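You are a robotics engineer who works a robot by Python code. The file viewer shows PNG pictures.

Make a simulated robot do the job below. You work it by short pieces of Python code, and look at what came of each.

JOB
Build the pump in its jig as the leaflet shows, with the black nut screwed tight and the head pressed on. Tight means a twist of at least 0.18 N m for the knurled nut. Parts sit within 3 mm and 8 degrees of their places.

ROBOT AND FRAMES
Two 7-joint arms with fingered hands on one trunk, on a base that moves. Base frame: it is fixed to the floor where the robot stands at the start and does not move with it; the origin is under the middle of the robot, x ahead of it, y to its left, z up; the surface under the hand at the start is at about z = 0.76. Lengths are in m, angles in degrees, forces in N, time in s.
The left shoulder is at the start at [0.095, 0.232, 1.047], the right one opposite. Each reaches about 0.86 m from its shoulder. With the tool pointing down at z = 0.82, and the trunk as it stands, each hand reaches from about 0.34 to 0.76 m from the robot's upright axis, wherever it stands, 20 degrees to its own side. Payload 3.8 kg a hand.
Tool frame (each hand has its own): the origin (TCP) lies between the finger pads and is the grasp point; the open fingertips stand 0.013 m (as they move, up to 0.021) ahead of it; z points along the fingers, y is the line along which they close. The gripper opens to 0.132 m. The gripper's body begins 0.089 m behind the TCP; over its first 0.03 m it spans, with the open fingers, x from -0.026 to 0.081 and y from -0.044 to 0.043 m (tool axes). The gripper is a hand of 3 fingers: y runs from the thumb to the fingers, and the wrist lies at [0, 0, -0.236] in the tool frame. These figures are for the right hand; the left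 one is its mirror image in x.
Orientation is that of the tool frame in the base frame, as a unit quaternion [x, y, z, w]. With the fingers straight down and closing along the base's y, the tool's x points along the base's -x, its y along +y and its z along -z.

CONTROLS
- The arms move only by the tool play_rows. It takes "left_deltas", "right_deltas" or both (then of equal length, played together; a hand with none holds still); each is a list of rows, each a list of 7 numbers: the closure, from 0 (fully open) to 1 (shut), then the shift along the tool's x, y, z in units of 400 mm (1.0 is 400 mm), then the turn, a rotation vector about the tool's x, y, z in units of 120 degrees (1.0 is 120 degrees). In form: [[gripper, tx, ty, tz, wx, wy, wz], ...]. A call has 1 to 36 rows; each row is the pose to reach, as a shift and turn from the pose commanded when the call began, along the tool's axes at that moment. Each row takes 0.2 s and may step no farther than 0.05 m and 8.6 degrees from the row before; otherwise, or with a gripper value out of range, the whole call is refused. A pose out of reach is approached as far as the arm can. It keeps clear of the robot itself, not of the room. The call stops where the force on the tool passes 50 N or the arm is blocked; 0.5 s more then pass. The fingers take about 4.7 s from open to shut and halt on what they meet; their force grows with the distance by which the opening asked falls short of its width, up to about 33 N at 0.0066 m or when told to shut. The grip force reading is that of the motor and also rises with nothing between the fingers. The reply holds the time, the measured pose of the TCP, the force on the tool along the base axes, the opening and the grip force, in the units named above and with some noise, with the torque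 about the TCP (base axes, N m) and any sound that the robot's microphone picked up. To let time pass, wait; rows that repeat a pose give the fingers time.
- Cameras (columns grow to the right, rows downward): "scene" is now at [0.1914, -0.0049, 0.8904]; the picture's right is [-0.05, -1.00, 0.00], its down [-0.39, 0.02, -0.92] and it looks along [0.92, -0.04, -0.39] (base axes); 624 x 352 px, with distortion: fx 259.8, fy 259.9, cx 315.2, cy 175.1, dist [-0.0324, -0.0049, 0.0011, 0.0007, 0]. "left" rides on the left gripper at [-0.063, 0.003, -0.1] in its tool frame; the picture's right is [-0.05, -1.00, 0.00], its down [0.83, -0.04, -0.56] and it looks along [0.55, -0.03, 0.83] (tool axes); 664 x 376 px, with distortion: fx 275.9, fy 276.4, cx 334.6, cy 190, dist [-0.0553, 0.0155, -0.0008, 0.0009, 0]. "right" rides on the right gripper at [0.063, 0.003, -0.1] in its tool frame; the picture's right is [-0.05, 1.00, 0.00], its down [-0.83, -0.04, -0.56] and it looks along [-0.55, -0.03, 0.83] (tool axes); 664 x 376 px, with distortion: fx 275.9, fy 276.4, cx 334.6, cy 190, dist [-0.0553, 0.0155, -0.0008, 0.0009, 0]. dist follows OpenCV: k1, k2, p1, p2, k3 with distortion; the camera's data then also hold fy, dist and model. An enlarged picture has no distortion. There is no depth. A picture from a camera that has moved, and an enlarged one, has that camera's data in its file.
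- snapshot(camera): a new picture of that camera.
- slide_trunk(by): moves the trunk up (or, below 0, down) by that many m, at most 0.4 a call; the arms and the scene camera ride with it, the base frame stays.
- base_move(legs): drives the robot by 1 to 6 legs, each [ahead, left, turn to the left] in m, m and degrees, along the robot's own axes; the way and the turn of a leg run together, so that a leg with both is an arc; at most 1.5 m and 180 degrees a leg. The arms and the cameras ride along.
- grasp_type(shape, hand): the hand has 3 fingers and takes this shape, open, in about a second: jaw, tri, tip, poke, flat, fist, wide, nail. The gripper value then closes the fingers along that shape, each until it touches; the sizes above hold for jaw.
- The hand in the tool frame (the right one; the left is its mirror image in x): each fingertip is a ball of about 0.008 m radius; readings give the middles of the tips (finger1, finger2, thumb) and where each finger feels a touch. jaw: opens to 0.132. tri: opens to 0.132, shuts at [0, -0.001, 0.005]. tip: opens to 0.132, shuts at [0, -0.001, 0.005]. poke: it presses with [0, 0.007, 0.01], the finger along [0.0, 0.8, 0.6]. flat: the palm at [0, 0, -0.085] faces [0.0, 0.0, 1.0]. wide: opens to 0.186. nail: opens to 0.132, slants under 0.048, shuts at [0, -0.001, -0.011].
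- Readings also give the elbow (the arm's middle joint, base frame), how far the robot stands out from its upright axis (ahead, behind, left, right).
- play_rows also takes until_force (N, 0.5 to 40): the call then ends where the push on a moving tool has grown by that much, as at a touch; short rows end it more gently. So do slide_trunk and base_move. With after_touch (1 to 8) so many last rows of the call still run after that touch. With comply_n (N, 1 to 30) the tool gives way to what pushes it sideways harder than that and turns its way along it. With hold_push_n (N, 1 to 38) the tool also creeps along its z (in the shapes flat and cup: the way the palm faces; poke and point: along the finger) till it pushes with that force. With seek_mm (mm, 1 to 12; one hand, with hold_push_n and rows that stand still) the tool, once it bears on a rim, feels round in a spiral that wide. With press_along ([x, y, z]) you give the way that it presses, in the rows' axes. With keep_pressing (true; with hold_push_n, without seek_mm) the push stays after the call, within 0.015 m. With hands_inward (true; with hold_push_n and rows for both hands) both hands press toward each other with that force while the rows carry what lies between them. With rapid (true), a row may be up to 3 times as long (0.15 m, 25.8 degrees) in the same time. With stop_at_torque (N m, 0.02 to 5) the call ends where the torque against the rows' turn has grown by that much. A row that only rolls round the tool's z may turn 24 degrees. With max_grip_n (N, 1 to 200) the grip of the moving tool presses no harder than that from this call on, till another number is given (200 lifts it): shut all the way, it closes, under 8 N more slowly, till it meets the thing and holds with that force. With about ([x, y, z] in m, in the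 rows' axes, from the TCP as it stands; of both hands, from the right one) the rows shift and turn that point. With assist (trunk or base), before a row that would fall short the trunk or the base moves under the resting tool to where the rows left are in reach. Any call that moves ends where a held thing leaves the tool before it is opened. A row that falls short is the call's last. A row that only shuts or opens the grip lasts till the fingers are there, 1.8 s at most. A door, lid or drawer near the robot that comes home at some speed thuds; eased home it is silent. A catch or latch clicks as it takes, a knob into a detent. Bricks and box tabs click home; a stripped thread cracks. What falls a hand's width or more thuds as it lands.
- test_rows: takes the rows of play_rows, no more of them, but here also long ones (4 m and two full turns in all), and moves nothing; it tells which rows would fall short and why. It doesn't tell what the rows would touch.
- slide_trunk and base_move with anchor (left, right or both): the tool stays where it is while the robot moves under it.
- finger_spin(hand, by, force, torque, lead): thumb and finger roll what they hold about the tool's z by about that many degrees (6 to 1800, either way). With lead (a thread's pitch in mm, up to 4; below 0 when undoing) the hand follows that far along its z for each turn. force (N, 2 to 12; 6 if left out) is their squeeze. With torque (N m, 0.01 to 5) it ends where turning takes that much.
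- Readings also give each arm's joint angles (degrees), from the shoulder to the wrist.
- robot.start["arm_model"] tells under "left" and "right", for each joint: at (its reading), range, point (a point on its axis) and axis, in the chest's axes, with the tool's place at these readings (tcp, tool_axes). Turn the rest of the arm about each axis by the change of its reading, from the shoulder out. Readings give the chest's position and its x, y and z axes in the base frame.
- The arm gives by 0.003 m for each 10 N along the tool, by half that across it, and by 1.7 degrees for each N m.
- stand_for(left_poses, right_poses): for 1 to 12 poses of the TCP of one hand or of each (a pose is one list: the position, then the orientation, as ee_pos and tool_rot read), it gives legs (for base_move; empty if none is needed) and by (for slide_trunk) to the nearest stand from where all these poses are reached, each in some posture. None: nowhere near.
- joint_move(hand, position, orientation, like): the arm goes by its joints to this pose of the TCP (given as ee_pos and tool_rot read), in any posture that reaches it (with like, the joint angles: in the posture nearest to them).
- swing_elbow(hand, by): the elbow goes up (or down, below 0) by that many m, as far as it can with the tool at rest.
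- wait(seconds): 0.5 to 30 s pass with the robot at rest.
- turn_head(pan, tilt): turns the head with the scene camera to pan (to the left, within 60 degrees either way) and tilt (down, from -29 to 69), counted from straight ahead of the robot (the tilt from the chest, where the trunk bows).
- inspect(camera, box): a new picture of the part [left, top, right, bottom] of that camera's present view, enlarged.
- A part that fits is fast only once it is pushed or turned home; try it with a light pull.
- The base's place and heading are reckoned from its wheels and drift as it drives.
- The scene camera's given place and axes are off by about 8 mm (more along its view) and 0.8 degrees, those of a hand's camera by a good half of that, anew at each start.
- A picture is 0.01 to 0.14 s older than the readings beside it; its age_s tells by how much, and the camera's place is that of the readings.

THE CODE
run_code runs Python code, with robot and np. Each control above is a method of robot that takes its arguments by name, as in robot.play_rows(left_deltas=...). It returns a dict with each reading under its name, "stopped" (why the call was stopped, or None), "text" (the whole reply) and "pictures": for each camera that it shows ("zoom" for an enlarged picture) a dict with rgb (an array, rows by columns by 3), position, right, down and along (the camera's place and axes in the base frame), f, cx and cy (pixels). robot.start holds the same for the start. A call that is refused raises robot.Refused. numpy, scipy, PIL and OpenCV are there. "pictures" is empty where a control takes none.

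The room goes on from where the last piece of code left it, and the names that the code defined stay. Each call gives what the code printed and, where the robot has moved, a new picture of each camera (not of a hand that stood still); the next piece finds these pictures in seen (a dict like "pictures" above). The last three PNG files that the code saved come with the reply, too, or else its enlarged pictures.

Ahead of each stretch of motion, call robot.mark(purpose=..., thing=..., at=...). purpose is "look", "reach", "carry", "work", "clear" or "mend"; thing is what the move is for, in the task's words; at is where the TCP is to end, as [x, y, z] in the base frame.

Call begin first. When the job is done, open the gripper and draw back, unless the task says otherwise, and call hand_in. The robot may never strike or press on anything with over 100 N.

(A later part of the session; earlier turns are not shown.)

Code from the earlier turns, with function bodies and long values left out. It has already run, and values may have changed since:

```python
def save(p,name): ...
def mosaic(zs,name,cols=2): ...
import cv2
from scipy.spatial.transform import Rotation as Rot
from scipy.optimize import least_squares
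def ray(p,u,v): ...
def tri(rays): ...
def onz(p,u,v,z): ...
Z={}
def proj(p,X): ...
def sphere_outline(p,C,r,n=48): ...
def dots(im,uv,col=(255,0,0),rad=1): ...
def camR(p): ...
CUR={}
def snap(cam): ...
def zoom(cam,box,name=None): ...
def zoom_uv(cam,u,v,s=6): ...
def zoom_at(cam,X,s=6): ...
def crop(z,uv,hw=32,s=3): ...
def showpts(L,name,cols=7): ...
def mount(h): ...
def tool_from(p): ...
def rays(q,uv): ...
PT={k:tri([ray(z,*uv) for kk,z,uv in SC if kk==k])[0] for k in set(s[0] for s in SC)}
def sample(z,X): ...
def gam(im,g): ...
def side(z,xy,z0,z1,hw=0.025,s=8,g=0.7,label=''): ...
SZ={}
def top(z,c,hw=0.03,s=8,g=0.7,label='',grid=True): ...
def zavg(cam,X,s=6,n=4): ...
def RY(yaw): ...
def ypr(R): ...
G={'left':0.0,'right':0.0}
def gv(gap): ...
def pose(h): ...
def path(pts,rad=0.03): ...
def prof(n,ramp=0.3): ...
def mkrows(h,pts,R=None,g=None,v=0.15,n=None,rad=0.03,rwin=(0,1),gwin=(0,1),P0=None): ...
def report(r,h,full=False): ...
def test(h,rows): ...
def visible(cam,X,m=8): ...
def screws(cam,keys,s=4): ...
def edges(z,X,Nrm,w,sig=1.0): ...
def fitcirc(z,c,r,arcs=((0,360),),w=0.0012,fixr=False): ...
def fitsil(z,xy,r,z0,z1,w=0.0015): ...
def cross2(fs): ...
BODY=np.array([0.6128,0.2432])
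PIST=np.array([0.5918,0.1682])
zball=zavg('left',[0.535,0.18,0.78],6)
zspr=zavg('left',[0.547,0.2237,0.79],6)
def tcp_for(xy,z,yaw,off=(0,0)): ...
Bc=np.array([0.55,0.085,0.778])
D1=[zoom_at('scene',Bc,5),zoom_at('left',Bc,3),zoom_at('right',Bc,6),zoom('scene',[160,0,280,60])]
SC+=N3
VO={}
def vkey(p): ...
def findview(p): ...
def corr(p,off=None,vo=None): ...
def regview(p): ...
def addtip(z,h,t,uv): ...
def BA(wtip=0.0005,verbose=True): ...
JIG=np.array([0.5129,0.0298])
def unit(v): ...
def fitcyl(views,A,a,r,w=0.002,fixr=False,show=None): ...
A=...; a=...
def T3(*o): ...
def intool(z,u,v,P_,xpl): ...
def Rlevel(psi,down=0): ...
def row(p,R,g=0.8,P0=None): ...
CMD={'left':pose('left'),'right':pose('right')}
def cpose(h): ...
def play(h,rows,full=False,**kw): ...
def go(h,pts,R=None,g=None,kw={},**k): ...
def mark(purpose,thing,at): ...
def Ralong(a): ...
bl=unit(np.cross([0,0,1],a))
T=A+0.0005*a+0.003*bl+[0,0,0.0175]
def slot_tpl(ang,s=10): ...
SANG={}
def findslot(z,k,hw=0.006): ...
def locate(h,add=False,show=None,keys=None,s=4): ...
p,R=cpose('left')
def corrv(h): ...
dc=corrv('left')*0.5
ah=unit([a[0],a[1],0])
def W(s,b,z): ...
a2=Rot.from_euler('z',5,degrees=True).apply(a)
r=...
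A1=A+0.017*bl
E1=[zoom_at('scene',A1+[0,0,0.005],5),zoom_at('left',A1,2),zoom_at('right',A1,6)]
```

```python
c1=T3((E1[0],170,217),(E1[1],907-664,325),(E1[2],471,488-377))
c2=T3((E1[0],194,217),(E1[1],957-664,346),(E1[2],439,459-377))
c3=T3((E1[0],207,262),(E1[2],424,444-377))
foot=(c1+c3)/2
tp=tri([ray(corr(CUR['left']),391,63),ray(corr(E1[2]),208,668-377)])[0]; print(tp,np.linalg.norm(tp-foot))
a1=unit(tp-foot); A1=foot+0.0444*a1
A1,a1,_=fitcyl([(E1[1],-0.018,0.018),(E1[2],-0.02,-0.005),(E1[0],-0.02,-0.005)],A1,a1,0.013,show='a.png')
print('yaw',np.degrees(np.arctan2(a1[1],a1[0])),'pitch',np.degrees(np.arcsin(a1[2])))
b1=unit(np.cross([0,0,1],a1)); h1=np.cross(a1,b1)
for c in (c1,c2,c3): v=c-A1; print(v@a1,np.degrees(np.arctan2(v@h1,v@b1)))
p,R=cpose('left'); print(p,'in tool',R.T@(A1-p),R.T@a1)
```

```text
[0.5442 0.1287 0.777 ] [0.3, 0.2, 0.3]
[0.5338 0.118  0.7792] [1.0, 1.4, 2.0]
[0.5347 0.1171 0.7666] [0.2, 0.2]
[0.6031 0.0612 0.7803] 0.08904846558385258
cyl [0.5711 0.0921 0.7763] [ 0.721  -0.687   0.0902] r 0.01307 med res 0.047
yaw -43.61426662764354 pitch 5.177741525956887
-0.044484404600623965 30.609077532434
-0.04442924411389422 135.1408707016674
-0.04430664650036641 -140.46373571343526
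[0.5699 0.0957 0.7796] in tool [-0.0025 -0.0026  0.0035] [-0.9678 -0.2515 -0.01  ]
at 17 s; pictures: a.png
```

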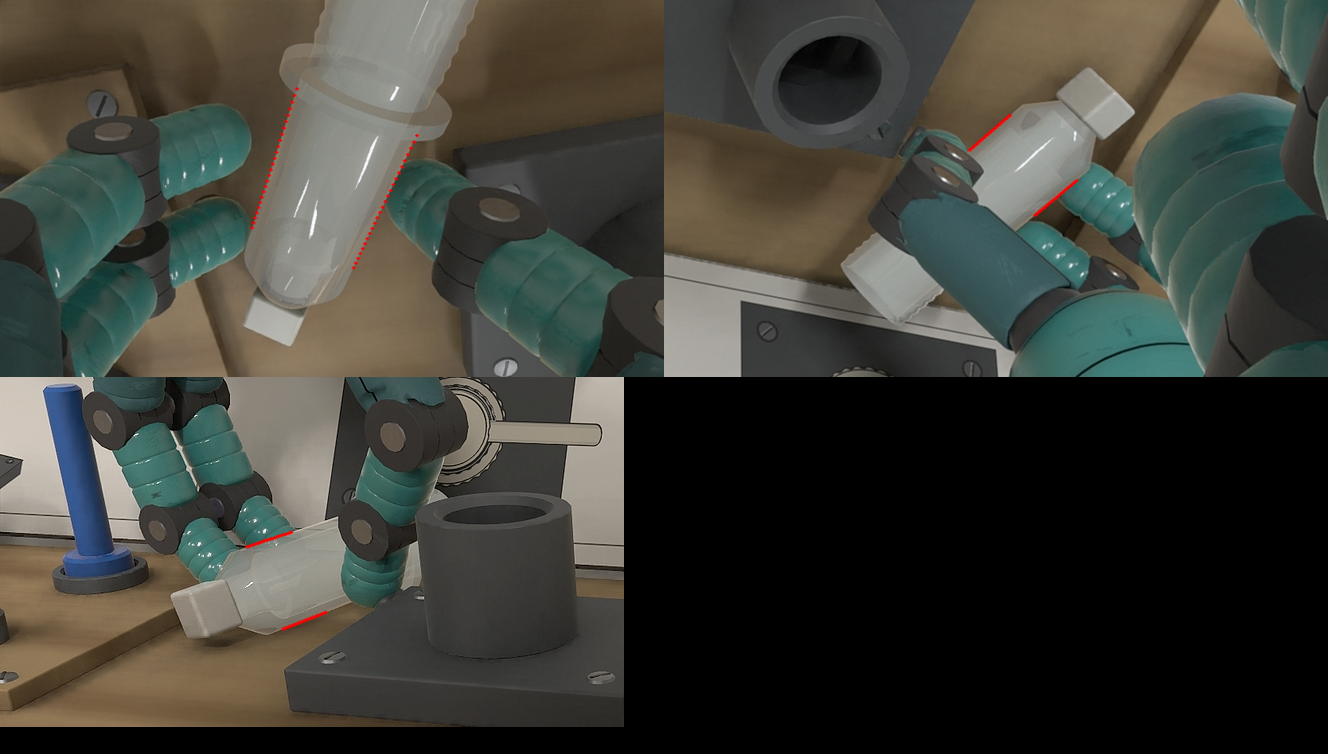

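```python
a2=Rot.from_euler('z',3,degrees=True).apply(a1); R2=Ralong(a2)
T=A1-R2@np.array([-0.0003,-0.0005,0.0037])+corrv('left')
r=go('left',[T],R2,n=3)
r=play('left',[[1,0,0,0,0,0,0]]*2,max_grip_n=6)
locate('left')
def body_now(A1,a1,show=None):
    E=[zoom_at('scene',A1+[0,0,0.005],5),zoom_at('left',A1,2),zoom_at('right',A1,6)]
    A1,a1,_=fitcyl([(E[1],-0.018,0.018),(E[2],-0.02,-0.005),(E[0],-0.02,-0.005)],A1,a1,0.01307,fixr=True,show=show)
    p,R=cpose('left'); print('in tool',R.T@(A1-p)*1000,R.T@a1); return A1,a1,E
A1,a1,E2=body_now(A1,a2,'a.png')
```

```text
> left_touch: [-, -, [-0.0053, -0.0295, 0.0084]]
  > left joints allow a turn about the tool's z of: [100.0, -240.0]
t 18.0 stopped None | pos [0.57   0.0927 0.7796] ypr [-40.79  -3.84  -2.92] read [0.5716, 0.0925, 0.7789] 
  F [0.0, 0.4, -0.7] T [0.02, -0.02, 0.02] gap 0.0297 grip 0.1 
  tips [[-0.0121, 0.0234, 0.0048], [0.012, 0.0227, 0.0048], [0.0003, -0.0233, 0.0039]] 
  q [117.8, 53.1, -86.3, 91.0, -86.6, 75.1, -67.2] base [-0.0011, -0.0031, 0.2] chest [0.05, -0.0002, 1.0332]
  meas-cmd [-1.1  1.5 -1.1]
  > left_mean force: [0.26, 0.37, 0.11]
  > left_touch: [[-0.0105, 0.0115, 0.0055], [0.0119, 0.0133, 0.0053], [-0.0003, -0.012, 0.0035]]
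  > right_mean force: [-0.01, 0.04, -0.16]
  > left joints allow a turn about the tool's z of: [100.0, -240.0]
t 19.1 stopped None | pos [0.5697 0.0924 0.7795] ypr [-40.7   -3.82  -2.95] read [0.5713, 0.0923, 0.7788] 
  F [0.6, 0.5, -0.1] T [-0.03, 0.01, 0.0] gap 0.0236 grip 5.9 
  tips [[-0.0121, 0.0189, 0.005], [0.0121, 0.0194, 0.0052], [0.0005, -0.019, 0.0039]] 
  q [117.7, 53.1, -86.3, 91.0, -86.6, 75.1, -67.0] base [-0.0011, -0.0031, 0.2] chest [0.0499, -0.0003, 1.0332]
  meas-cmd [-1.3  1.3 -1.2]
locate left ['L_fl', 'L_nr', 'jig_fl', 'jig_fr'] d [ 1.28 -0.68  0.21] [-0.04 -0.07 -0.  ] max res 2.4
cyl [0.5709 0.0918 0.7766] [ 0.7396 -0.6679  0.083 ] r 0.01307 med res 0.026
in tool [ 0.3984 -0.0479  3.0104] [-0.9997 -0.0255  0.0023]
at 19 s; pictures: scene, left, a.png
```

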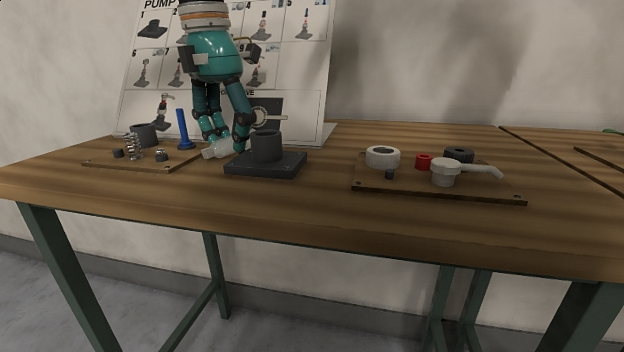

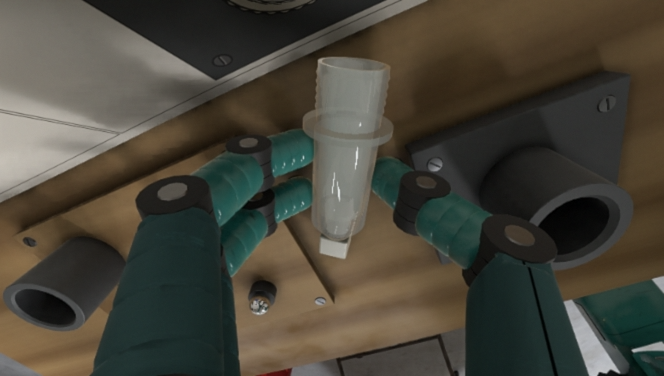

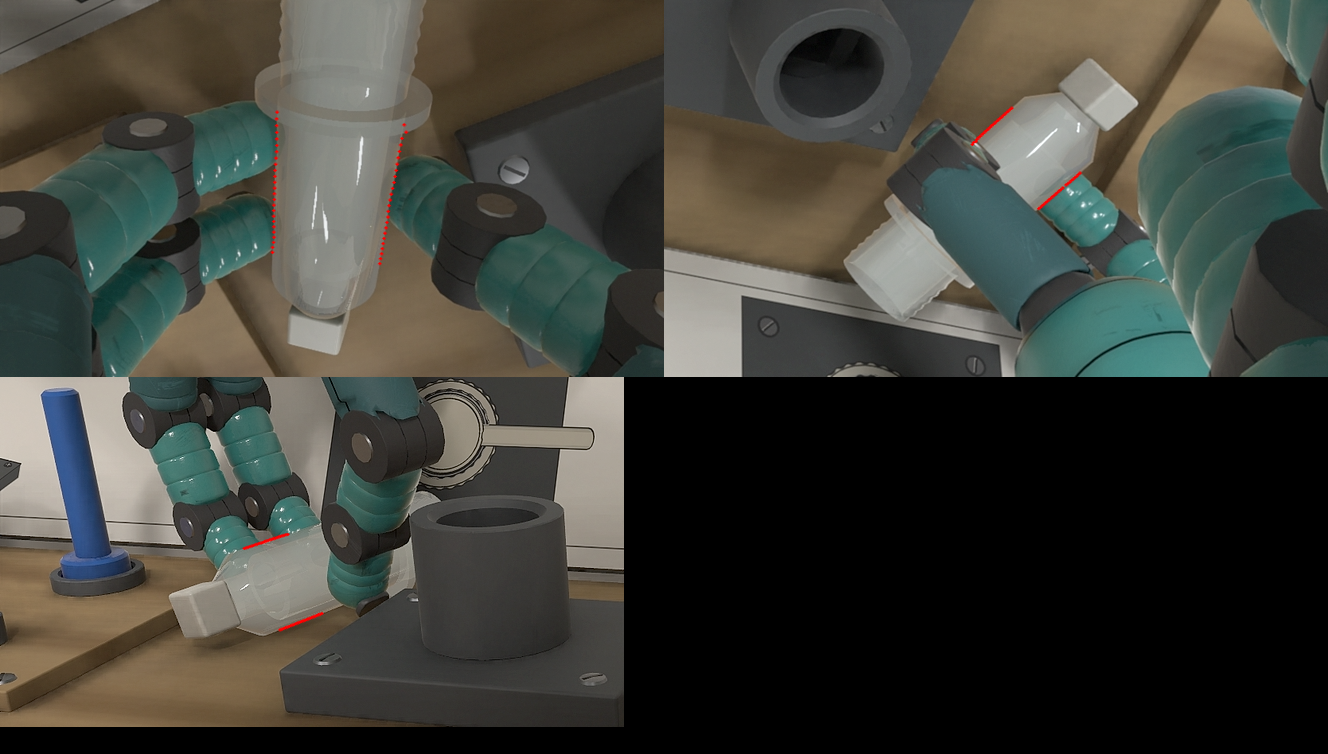

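```python
zA=zoom('left',[250,50,450,270]); P_A=cpose('left'); qA=corr(zA)
mark('mend','pump body',np.r_[JIG,0.828])
r=go('left',[CMD['left'][0]+[0,0,0.012]],n=5)
zB=zoom('left',[250,50,450,270])
def overlay(zA,zB):
    a_=gam(zA['rgb'],0.8).mean(2); b_=gam(zB['rgb'],0.8).mean(2); b_=b_*a_.mean()/b_.mean(); return {'rgb':np.clip(np.dstack([a_,b_,b_])*1.3,0,255).astype(np.uint8)}
locate('left')
A1,a1,E3=body_now(A1+[0,0,0.012],a1)
mosaic([zA,zB,overlay(zA,zB),E3[0]],'a.png')
```

```text
> left_touch: [[-0.0109, 0.0132, 0.0047], [0.0121, 0.0131, 0.005], [-0.0003, -0.0117, 0.0045]]
  > left joints allow a turn about the tool's z of: [100.0, -240.0]
t 20.4 stopped None | pos [0.5712 0.0927 0.7929] ypr [-40.69  -3.79  -2.9 ] read [0.5714, 0.0922, 0.7919] 
  F [-0.4, 0.5, -0.5] T [0.01, 0.0, 0.04] gap 0.0235 grip 6.0 
  tips [[-0.0121, 0.0189, 0.005], [0.0121, 0.0194, 0.0052], [0.0005, -0.019, 0.0039]] 
  q [118.7, 53.5, -85.6, 91.0, -85.7, 76.3, -67.3] base [-0.0011, -0.0031, 0.2] chest [0.05, -0.0003, 1.0332]
  meas-cmd [0.2 1.6 0.3]
locate left ['L_fl', 'L_nr', 'jig_fl', 'jig_fr'] d [ 0.22 -0.92 -0.85] [ 0.   -0.1  -0.03] max res 1.2
cyl [0.571  0.0921 0.7893] [ 0.7406 -0.6662  0.0877] r 0.01307 med res 0.043
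in tool [ 0.7442 -0.0807  2.748 ] [-0.9997 -0.0231 -0.0035]
at 20 s; pictures: scene, left, a.png
```

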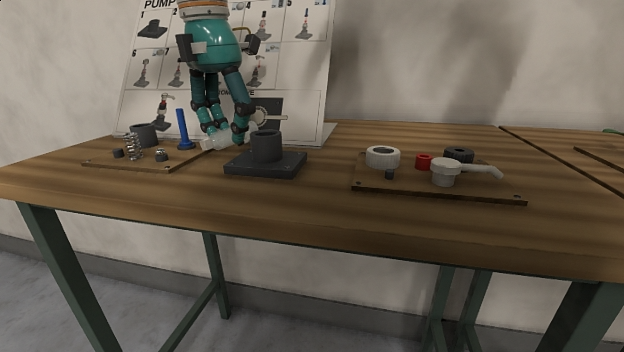

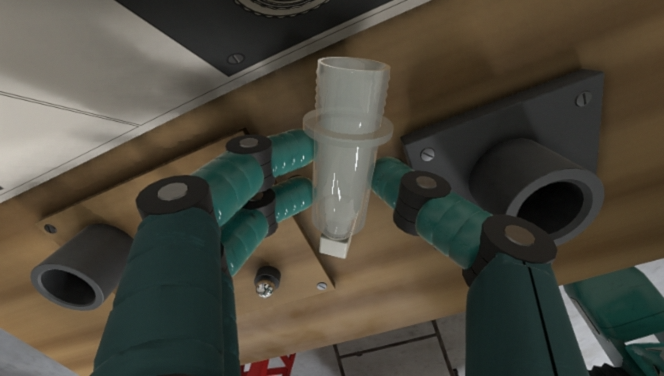

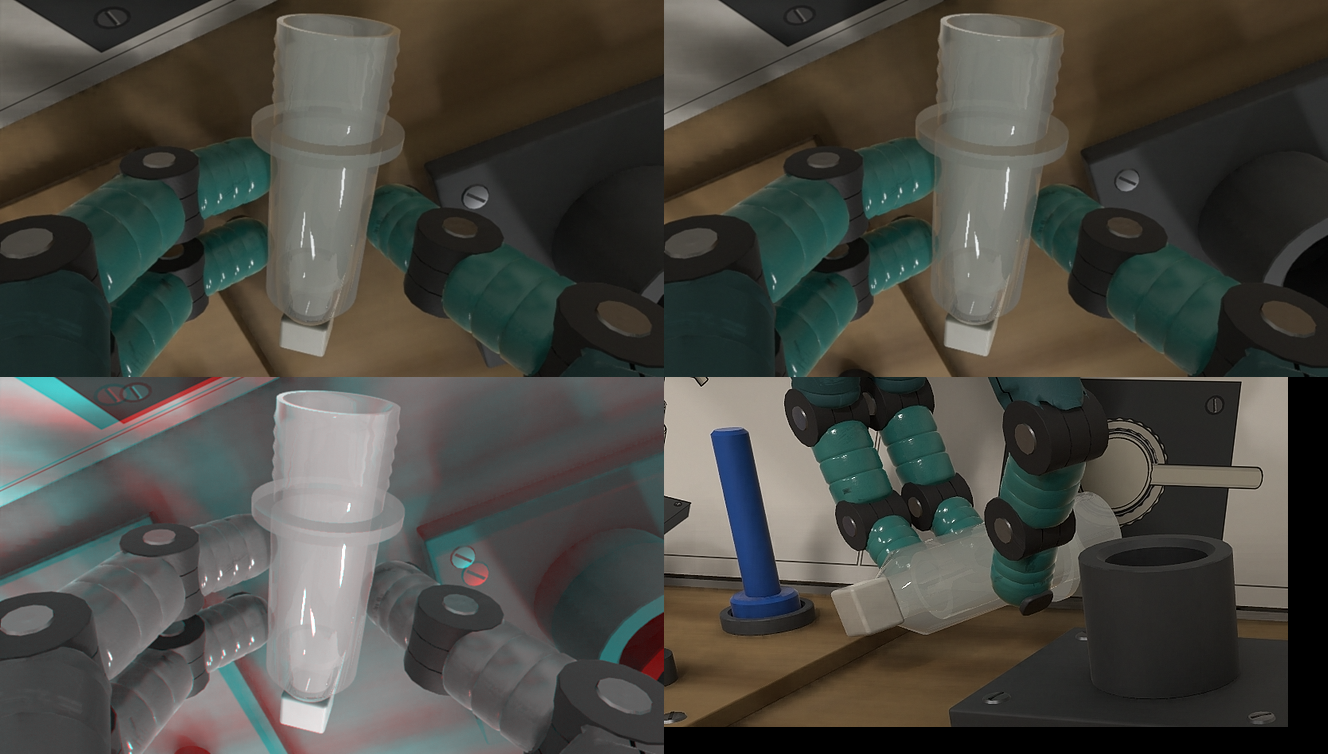

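```python
ft=A1-0.0394*a1
FZ=[zoom_at('scene',ft,14),zoom_at('left',ft,7),zoom_at('right',ft,14)]
def cube(z,A1,a1,ang,hw=0.007,s0=-0.0446,s1=-0.0346,b1=None):
    if b1 is None: b1=unit(np.cross([0,0,1],a1))
    h1=np.cross(a1,b1); im=gam(z['rgb'],0.8); q=corr(z)
    C=[[A1+s*a1+hw*2**.5*(np.cos(t)*b1+np.sin(t)*h1) for t in np.radians(ang+np.arange(4)*90)] for s in (s0,s1)]
    for i in range(4):
        for P_,Q_ in ((C[0][i],C[0][(i+1)%4]),(C[1][i],C[1][(i+1)%4]),(C[0][i],C[1][i])):
            dots(im,proj(q,np.linspace(P_,Q_,9)),rad=1)
    return {'rgb':im[40:330,170:490]}
mosaic([cube(z,A1,a1,an) for an in (31,36,41) for z in FZ],'a.png',3)
p,R=cpose('left'); bt=R.T@(A1-p); at_=R.T@a1
def Rbody(ang,yaw=-15.85):
    b1=unit(np.cross([0,0,1],a1)); h1=np.cross(a1,b1); t=np.radians(ang+45); nrm=-(np.cos(t)*b1+np.sin(t)*h1)
    Mt=R.T@np.c_[nrm,np.cross(a1,nrm),a1]
    return Rot.from_euler('z',yaw,degrees=True).as_matrix()@Mt.T
RL=Rbody(36); print(RL,np.degrees(np.arctan2(RL[1,2],RL[0,2])))
T=np.r_[JIG,0.862]-RL@bt
rows=mkrows('left',[CMD['left'][0]+[0,0,0.085],T+[0,0,0.02],T],RL,n=22,rad=[0.04,0.02],rwin=(0.12,0.92),P0=CMD['left'])
test('left',rows+[row(T-[0,0,0.036],RL,1,CMD['left'])])
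```

```text
[[-0.0061  0.1114  0.9938]
 [-0.0226  0.9935 -0.1115]
 [-0.9997 -0.0231 -0.0035]] -6.400545497110889
23 every row is in reach
left fingertips at the last pose, as now bent (base frame): [[0.517, 0.049, 0.837], [0.517, 0.05, 0.813], [0.512, 0.011, 0.826]]
at 20 s; pictures: scene, a.png
```

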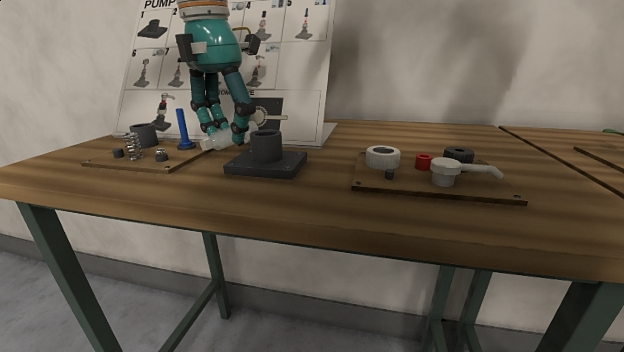

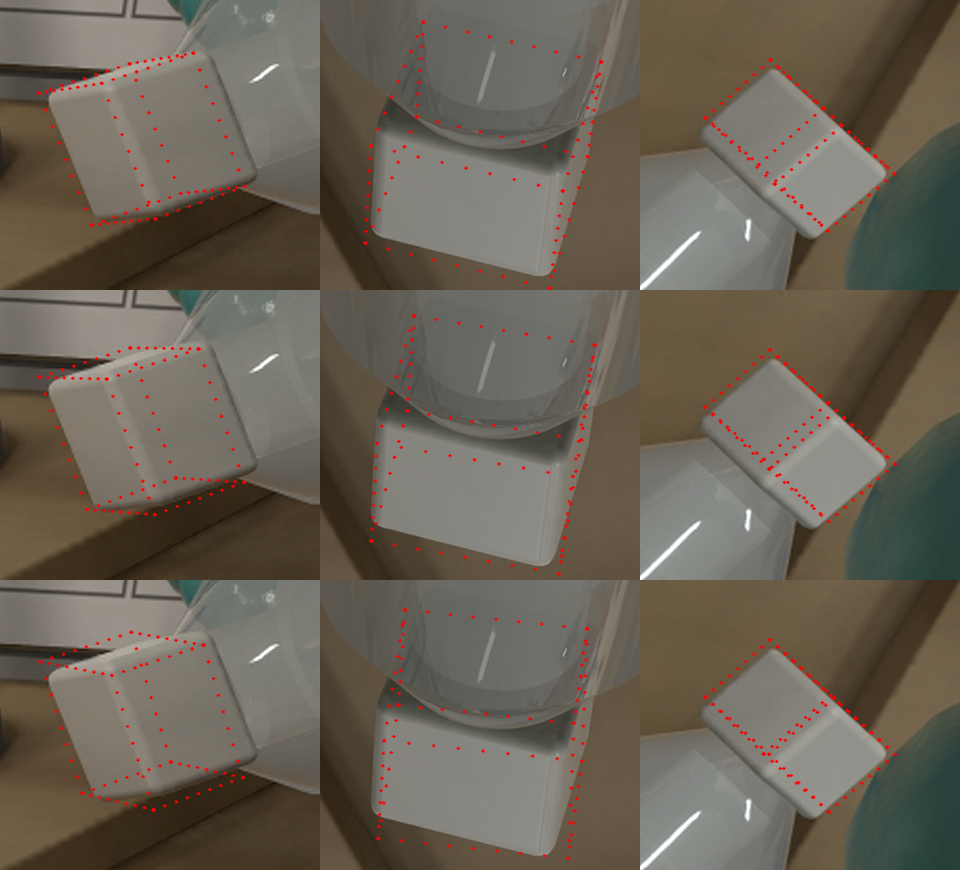

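```python
RL=Rbody(32.5); print(np.degrees(np.arctan2(RL[1,2],RL[0,2])))
T=np.r_[JIG,0.860]-RL@bt
rows=mkrows('left',[CMD['left'][0]+[0,0,0.085],T+[0,0,0.022],T],RL,n=22,rad=[0.04,0.02],rwin=(0.12,0.92),P0=CMD['left'])
t=robot.test_rows(left_deltas=rows+[row(T-[0,0,0.036],RL,1,CMD['left'])])['text']; print(t)
if t.startswith('every row'):
    r=play('left',rows)
    locate('left',add=True)
    zC=zoom('left',[250,50,450,270])
    mosaic([zC,overlay(zB,zC),zoom_at('right',np.r_[JIG,0.84],4),zoom_at('scene',np.r_[JIG,0.82],3)],'a.png')
```

```text
-2.9005454971108895
every row is in reach
left fingertips at the last pose, as now bent (base frame): [[0.516, 0.05, 0.835], [0.516, 0.05, 0.811], [0.513, 0.011, 0.824]]
  > left_touch: [[-0.0108, 0.013, 0.0047], [0.0116, 0.0126, 0.0046], [0.0001, -0.0136, 0.0035]]
  > left joints allow a turn about the tool's z of: [270.0, -90.0]
t 25.6 stopped None | pos [0.5095 0.0312 0.8596] ypr [-85.27 -87.25 -86.23] read [0.5091, 0.0309, 0.8601] 
  F [-0.4, 0.8, -0.4] T [0.05, 0.04, -0.02] gap 0.0235 grip 6.1 
  tips [[-0.0121, 0.0189, 0.005], [0.012, 0.0193, 0.0051], [0.0005, -0.019, 0.0039]] 
  q [147.6, 6.3, -141.2, 128.8, -147.4, 112.1, 85.3] base [-0.0011, -0.0031, 0.2] chest [0.05, -0.0004, 1.0329]
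  meas-cmd [-0.7  1.1 -1.1]
locate left ['jig_fl', 'jig_fr', 'jig_nl', 'jig_nr'] d [ 0.41 -0.98  1.88] [-0.    0.01 -0.03] max res 0.8
at 26 s; pictures: scene, left, a.png
```

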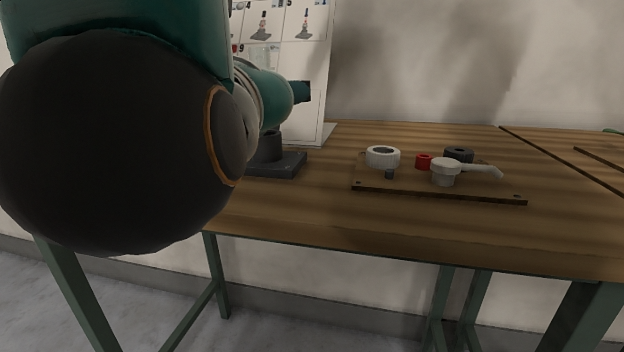

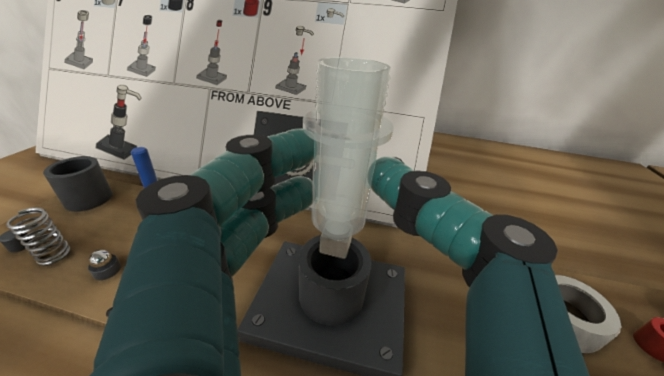

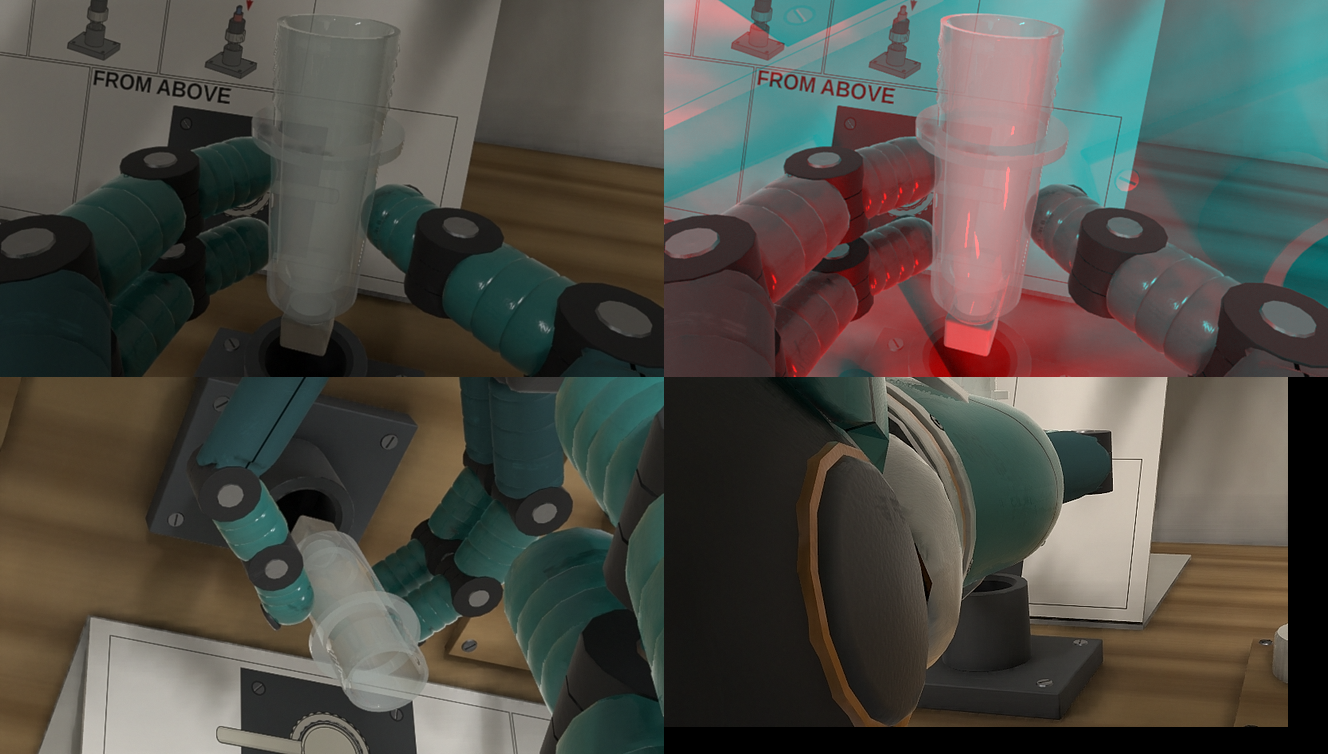

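```python
locate('right',keys=['jig_nl','jig_nr','jig_fr','R_fl','R_nl','L_fr'],s=6)
p,R=cpose('left'); print('pred',p+R@bt,R@at_)
zR=zoom_at('right',np.r_[JIG,0.85],7)
A2,a2,_=fitcyl([(zC,-0.018,0.018),(zR,-0.02,0.01)],p+R@bt,R@at_,0.01307,fixr=True,show='a.png')
print((A2[:2]-JIG)*1000)
zj=zoom_at('left',np.r_[JIG,0.807],4); print(fitcirc(zj,np.r_[JIG,0.807],0.02,arcs=((60,300),)))
```

```text
locate right ['jig_nl', 'jig_nr', 'jig_fr', 'R_fl', 'R_nl', 'L_fr'] d [-0.19 -0.07 -0.2 ] [0.07 0.02 0.04] max res 0.8
pred [0.5126 0.03   0.8608] [-0.0005 -0.0062  1.    ]
cyl [0.5127 0.03   0.8608] [ 0.0015 -0.0014  1.    ] r 0.01307 med res 0.06
[-0.1803  0.1784]
(array([0.5131, 0.0295, 0.807 ]), 0.01993, 0.06)
at 26 s; pictures: a.png
```

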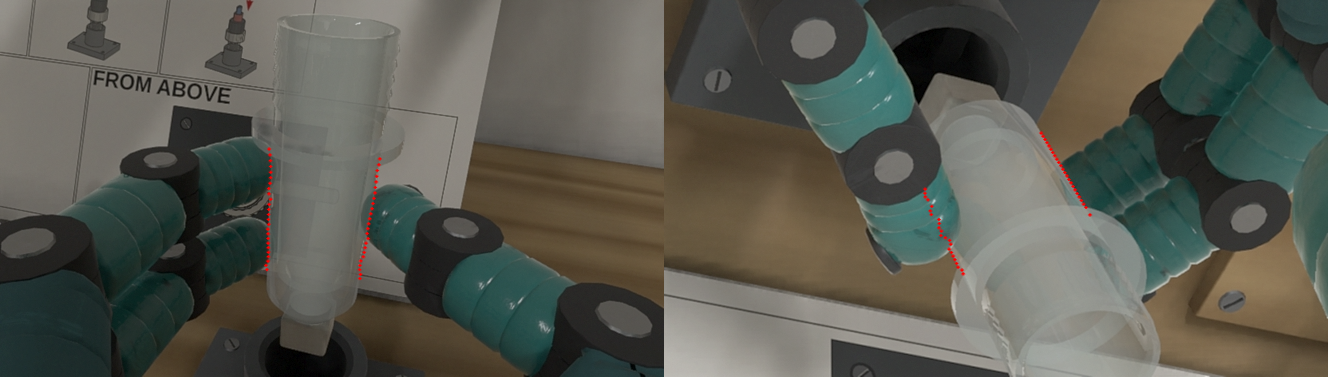

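```python
r=go('left',[CMD['left'][0]+[0.0002,-0.0003,-0.034]],n=9,kw=dict(until_force=3))
locate('left'); p,R=cpose('left'); print(p,'pred',p+R@bt,R@at_)
zD=zoom('left',[250,50,450,270])
mosaic([zD,overlay(zC,zD),zoom_at('right',np.r_[JIG,0.83],5)],'a.png')
```

```text
> left_touch: [[-0.0115, 0.0132, 0.0044], [0.0118, 0.0131, 0.0046], [-0.0003, -0.0132, 0.0042]]
  > left joints allow a turn about the tool's z of: [260.0, -90.0]
t 27.8 stopped None | pos [0.5097 0.0314 0.8276] ypr [-82.09 -87.25 -83.07] read [0.5106, 0.0311, 0.8263] 
  F [-0.8, -0.9, 0.0] T [0.03, -0.01, 0.03] gap 0.0235 grip 5.8 
  tips [[-0.0121, 0.0189, 0.005], [0.012, 0.0193, 0.0051], [0.0005, -0.019, 0.0039]] 
  q [145.8, -1.8, -146.3, 124.3, -143.2, 109.3, 92.5] base [-0.0011, -0.0031, 0.2] chest [0.05, -0.0003, 1.033]
  meas-cmd [-0.6  1.6  0.8]
locate left ['L_nr', 'jig_fr', 'jig_nl', 'jig_nr'] d [ 1.1  -1.4   0.35] [ 0.02 -0.08 -0.04] max res 0.9
[0.5108 0.03   0.8279] pred [0.5136 0.0297 0.8272] [ 0.0007 -0.0063  1.    ]
at 28 s; pictures: scene, left, a.png
```

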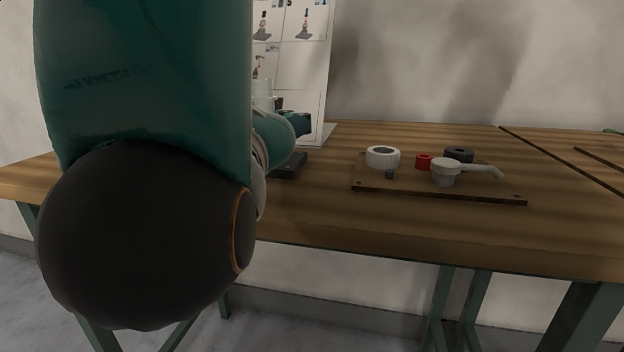

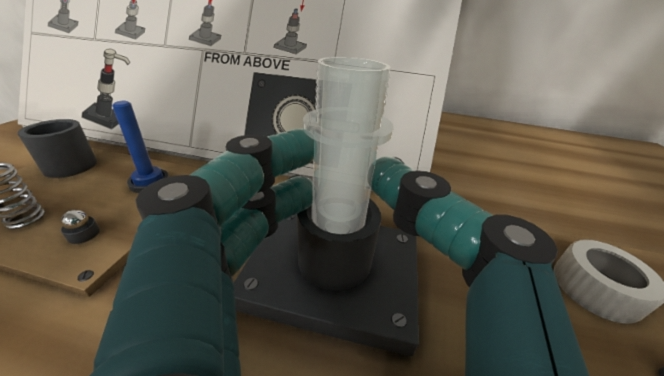

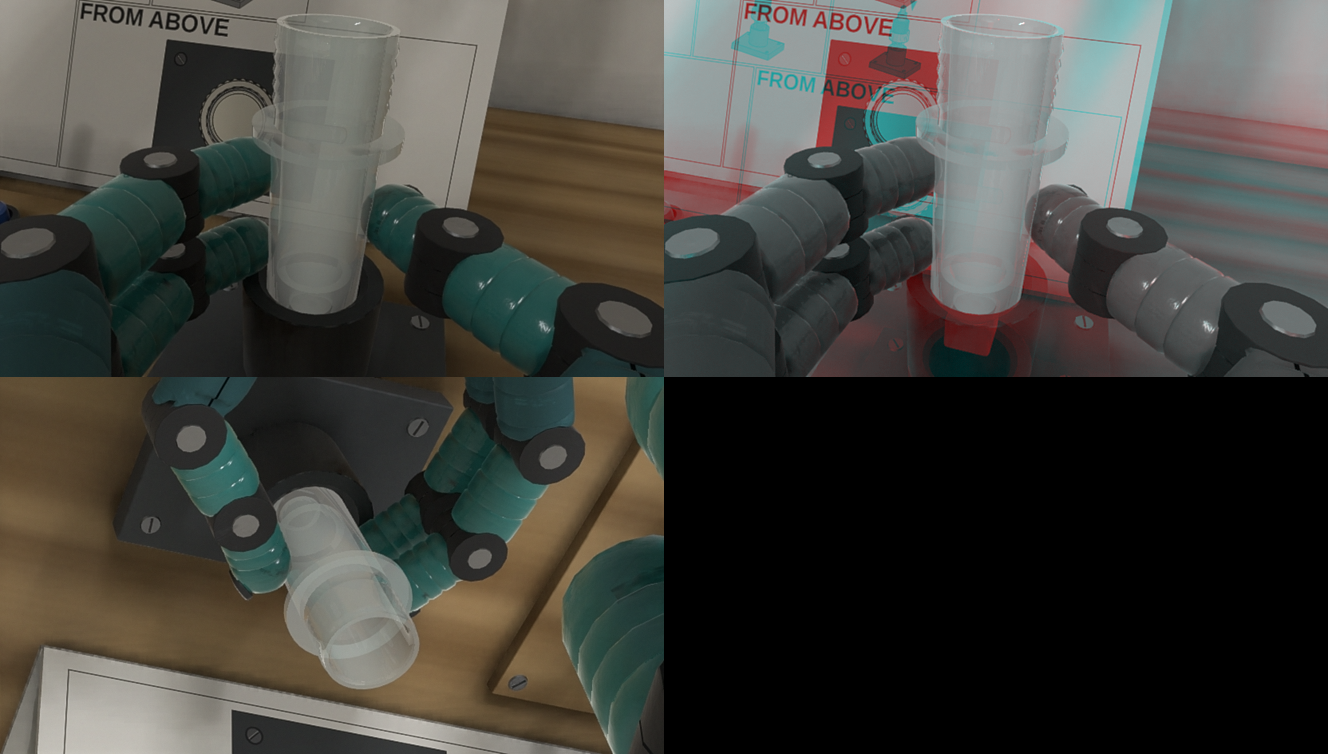

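```python
mark('clear','pump body',CMD['left'][0])
r=play('left',[[gv(0.050),0,0,0,0,0,0]])
locate('left')
zD=zoom_at('left',np.r_[JIG,0.838],1.8); zR=zoom_at('right',np.r_[JIG,0.835],6)
mosaic([side(zD,JIG,0.785,0.885,hw=0.03),side(zR,JIG,0.785,0.895,hw=0.03)],'a.png')
```

```text
> left_mean force: [-0.18, -0.02, 0.05]
  > right_mean force: [0.22, -0.11, -0.08]
  > left joints allow a turn about the tool's z of: [260.0, -90.0]
t 29.1 stopped None | pos [0.5097 0.0313 0.8278] ypr [-82.   -87.25 -82.98] read [0.5107, 0.0311, 0.8264] 
  F [0.9, -0.1, -0.6] T [0.01, -0.01, -0.01] gap 0.0493 grip 0.0 
  tips [[-0.0123, 0.0328, 0.0048], [0.0118, 0.0329, 0.0056], [-0.0001, -0.0339, 0.0035]] 
  q [145.9, -1.7, -146.3, 124.3, -143.2, 109.3, 92.5] base [-0.0011, -0.0031, 0.2] chest [0.05, -0.0003, 1.033]
  meas-cmd [-0.6  1.5  1. ]
locate left ['L_nr', 'jig_fl', 'jig_fr', 'jig_nl', 'jig_nr'] d [ 1.22 -1.43  0.1 ] [0.04 0.01 0.01] max res 1.9
at 29 s; pictures: scene, left, a.png
```

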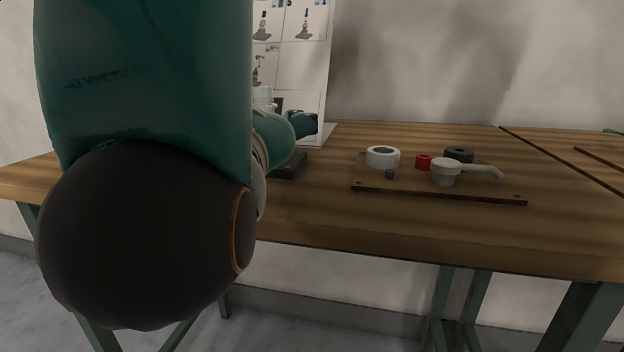

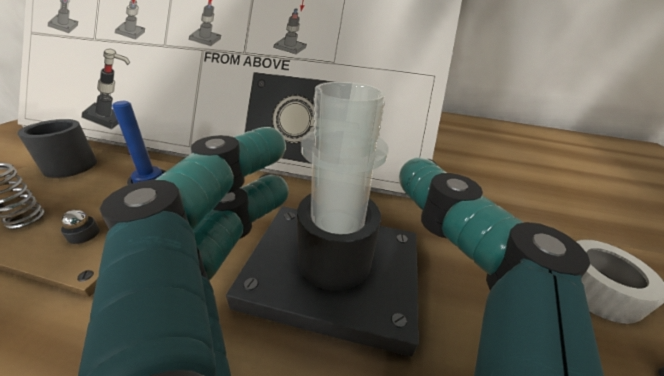

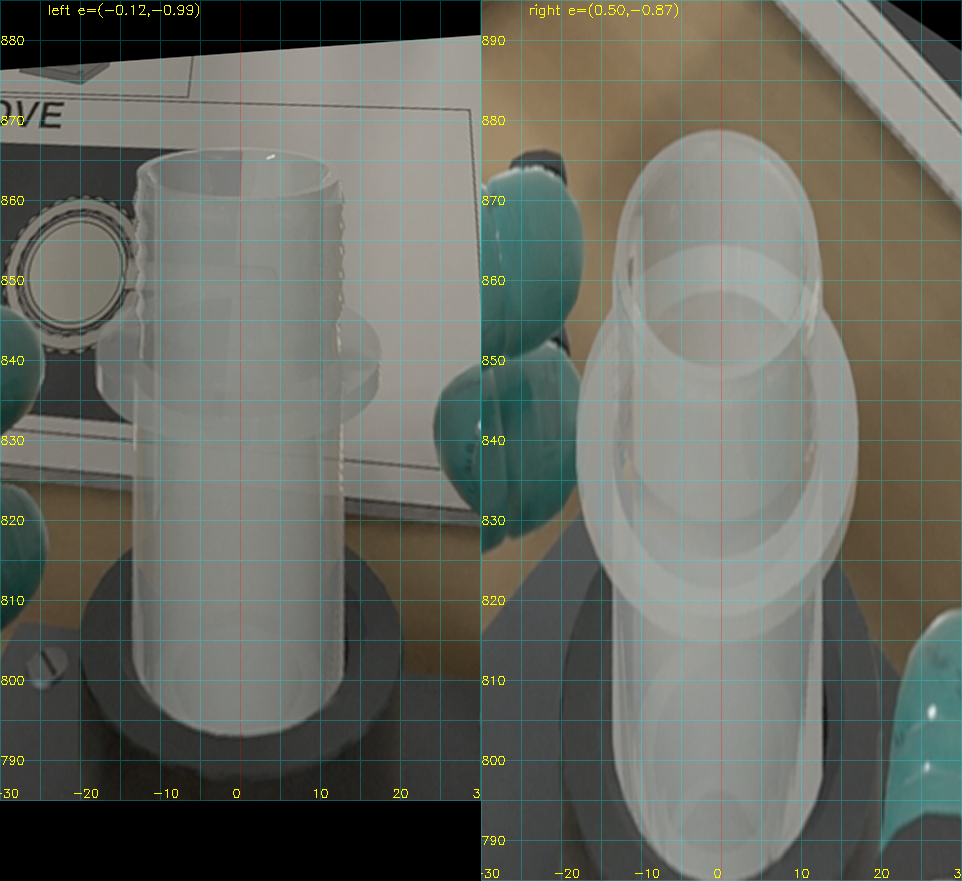

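```python
r=robot.grasp_type(shape='tip',hand='left'); G['left']=0.0; report(r,'left')
def fitsph(views,C,r,w=0.0015,show=None,fixr=False):
    C=np.array(C,float)
    for ww in (w,w/2):
        obs=[];pix=[]
        for z,arcs in views:
            q=corr(z); d=unit(C-q['position']); e=unit(q['right']-(q['right']@d)*d); u=np.cross(e,d)
            th=np.radians(np.concatenate([np.arange(a_,b_,5) for a_,b_ in arcs])); Nn=np.outer(np.cos(th),e)+np.outer(np.sin(th),u)
            px=edges(z,C+r*Nn,Nn,ww); pix.append(px); obs.append(rays(q,px))
        def f(x): return np.r_[np.concatenate([np.linalg.norm(np.cross(C+x[:3]-o,d),axis=1)-r-(0 if fixr else x[3]) for o,d in obs])*1000,x]
        s=least_squares(f,np.zeros(4),loss='cauchy',f_scale=0.1,x_scale=0.001); C=C+s.x[:3]; r+=s.x[3]
    if show:
        out=[]
        for vw,px in zip(views,pix): im=gam(vw[0]['rgb'],0.8); dots(im,px); out.append({'rgb':im})
        mosaic(out,show)
    print('sphere',C,round(r,5),np.median(abs(s.fun)).round(3)); return C
BALL=fitsph([(SZ['ball'],[(-10,190)]),(zball,[(0,360)])],[0.535,0.180,0.7793],0.006)
SPR=np.array([0.547,0.2237])
mosaic([side(SZ['ball'],BALL,0.76,0.81),side(SZ['spring'],SPR,0.76,0.81),top(zspr,np.r_[SPR,0.802],hw=0.025),top(Z['l_L'],np.r_[SPR,0.802],hw=0.025)],'a.png',2)
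T=np.r_[BALL[:2],0.806]; c=CMD['left'][0]
rows=mkrows('left',[c+[0,0,0.085],T+[0,0,0.08],T],RY(40),gv(0.026),n=25,rad=[0.04,0.06],rwin=(0.12,0.8),gwin=(0.15,0.95),P0=CMD['left'])
test('left',rows)
```

```text
t 30.0 stopped None | pos [0.5097 0.0313 0.8277] ypr [-81.94 -87.25 -82.92] read [0.5106, 0.0311, 0.8264] 
  F [0.6, 1.1, -0.7] T [0.02, 0.0, -0.04] gap 0.1269 grip 0.0 
  tips [[-0.0123, 0.0722, 0.0058], [0.0118, 0.0736, 0.0056], [0.0007, -0.0748, 0.0045]] 
  q [145.8, -1.7, -146.3, 124.3, -143.2, 109.3, 92.5] base [-0.0011, -0.0031, 0.2] chest [0.05, -0.0003, 1.033]
sphere [0.535  0.1803 0.7795] 0.00528 0.19
25 every row is in reach
left fingertips at the last pose, as now bent (base frame): [[0.497, 0.245, 0.8], [0.479, 0.229, 0.799], [0.583, 0.124, 0.801]]
at 30 s; pictures: scene, left, a.png
```

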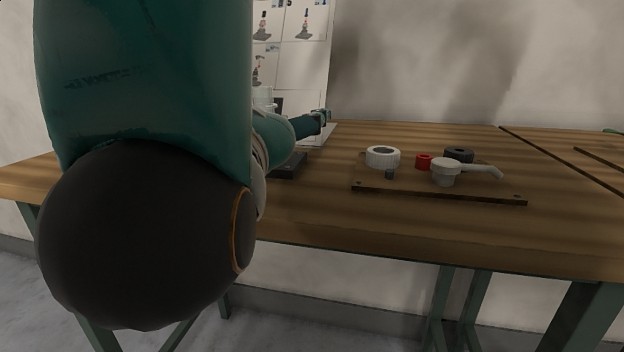

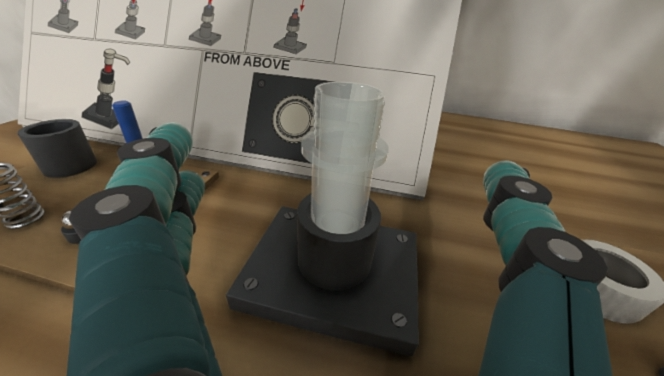

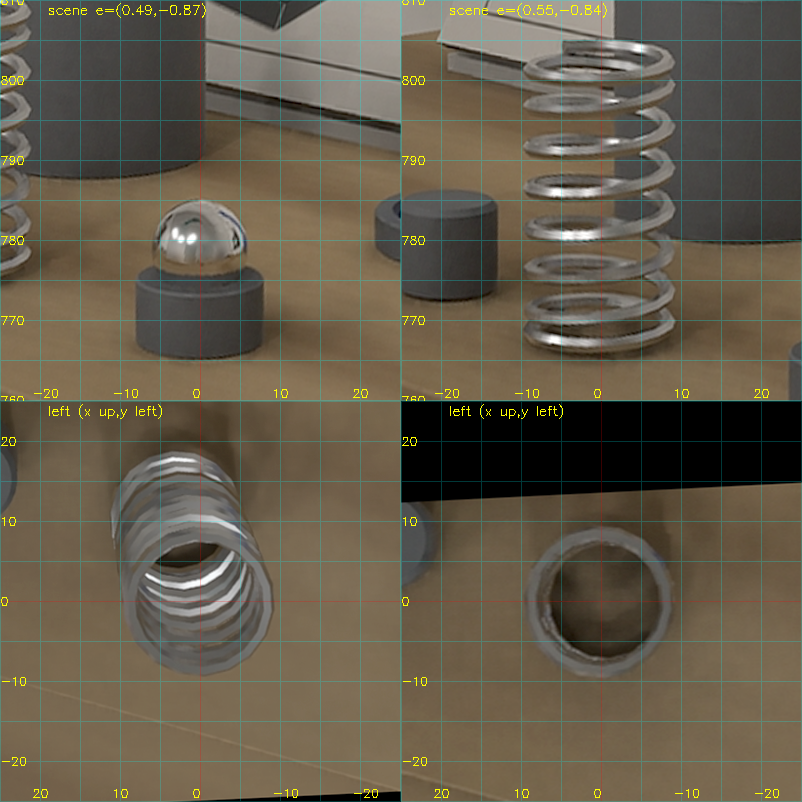

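```python
BALL=np.array([0.535,0.1802,0.779]); SPR=np.array([0.547,0.2239])
OBS={'jig':(JIG,0.02,0.807),'pump':(JIG,0.018,0.864),'spring':(SPR,0.0095,0.804),'piston':(PIST,0.0055,0.830),'holder':(BODY,0.0185,0.80),'ball':(BALL[:2],0.008,0.785),
     'collar':(np.array([0.4966,-0.1197]),0.0215,0.786),'red':(np.array([0.4776,-0.1654]),0.0095,0.784),'nut':(np.array([0.477,-0.2093]),0.017,0.79),'head':(np.array([0.4342,-0.1687]),0.015,0.791)}
def handpts(gap):
    g=gap*1000; I=lambda v:np.interp(g,[2,65,132],v); out=[]
    th=[(I([-8.5,-41,-75]),4.2,8),(I([-17,-46.5,-76]),I([-14.5,-17,-17]),11),(I([-38,-59,-72]),I([-44,-49,-52]),13),(-20,-105,13)]
    fi=[(I([8.5,40,74]),4.8,8),(I([21,52.5,80]),I([-11,-14,-16]),11),(I([42,62,74]),I([-40,-47,-51]),13),(25,-105,13)]
    for x,ch in ((0,th),(12,fi),(-12,fi)):
        for u,v in zip(ch[:-1],ch[1:]):
            for t in np.linspace(0,1,5): y,z,rr=np.array(u)*(1-t)+np.array(v)*t; out.append((x,y,z,rr))
    return np.array(out)/1000
def clear(h,rows,skip=()):
    p0,Rs=CMD[h]; gap=0.132*(1-G[h]); best={}; prev=np.zeros(7)
    for i,rw in enumerate(rows):
        rw=np.array(rw); gap+=np.clip(0.132*(1-rw[0])-gap,-0.0056,0.0056)
        for f in (0.33,0.66,1):
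            w=prev+(rw-prev)*f; p=p0+Rs@w[1:4]*0.4; R=Rs@Rot.from_rotvec(w[4:]*120,degrees=True).as_matrix(); H=handpts(gap); X=p+H[:,:3]@R.T
            for k,(c,rr,zt) in OBS.items():
                if k in skip: continue
                d=(np.hypot(np.maximum(np.linalg.norm(X[:,:2]-c,axis=1)-rr,0),np.maximum(X[:,2]-zt,0))-H[:,3]).min()
                if d<best.get(k,(0.04,))[0]: best[k]=(d,i)
        prev=rw
    print('clearance',{k:(round(float(d)*1000),i) for k,(d,i) in best.items()}); return min([d for d,i in best.values()]+[1])
rows=mkrows('left',[c+[0,0,0.09],T+[0,0,0.09],T],RY(40),gv(0.024),n=25,rad=[0.04,0.06],rwin=(0.12,0.8),gwin=(0.1,0.85),P0=CMD['left'])
if clear('left',rows)>0.004 and robot.test_rows(left_deltas=rows)['text'].startswith('every'):
    mark('reach','steel ball',BALL+[0,0,0.006])
    r=play('left',rows); locate('left',add=True)
    mosaic([zoom_at('scene',BALL+[0,0,0.02],4),zoom_at('left',BALL+[0,0,0.015],2.5)],'a.png')
```

```text
clearance {'pump': (34, 7), 'piston': (20, 24), 'spring': (7, 24), 'ball': (13, 24)}
  > left joints allow a turn about the tool's z of: [180.0, -180.0]
t 35.3 stopped None | pos [0.5348 0.182  0.8077] ypr [39.86 -0.15  0.11] read [0.5358, 0.1799, 0.8058] 
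  F [-0.7, -0.5, 0.0] T [-0.05, 0.02, -0.01] gap 0.0239 grip 0.0 
  tips [[-0.0124, 0.0205, 0.0049], [0.012, 0.0207, 0.0047], [0.0006, -0.0202, 0.0041]] 
  q [134.1, 65.5, -108.4, 100.6, -73.3, 68.6, 6.3] base [-0.0011, -0.0031, 0.2] chest [0.05, -0.0003, 1.0333]
  meas-cmd [-0.1  1.7  1.7]
locate left ['L_nr', 'R_nl', 'jig_nl', 'jig_nr'] d [ 0.74 -0.94 -0.23] [0.   0.08 0.03] max res 2.9
at 35 s; pictures: scene, left, a.png
```

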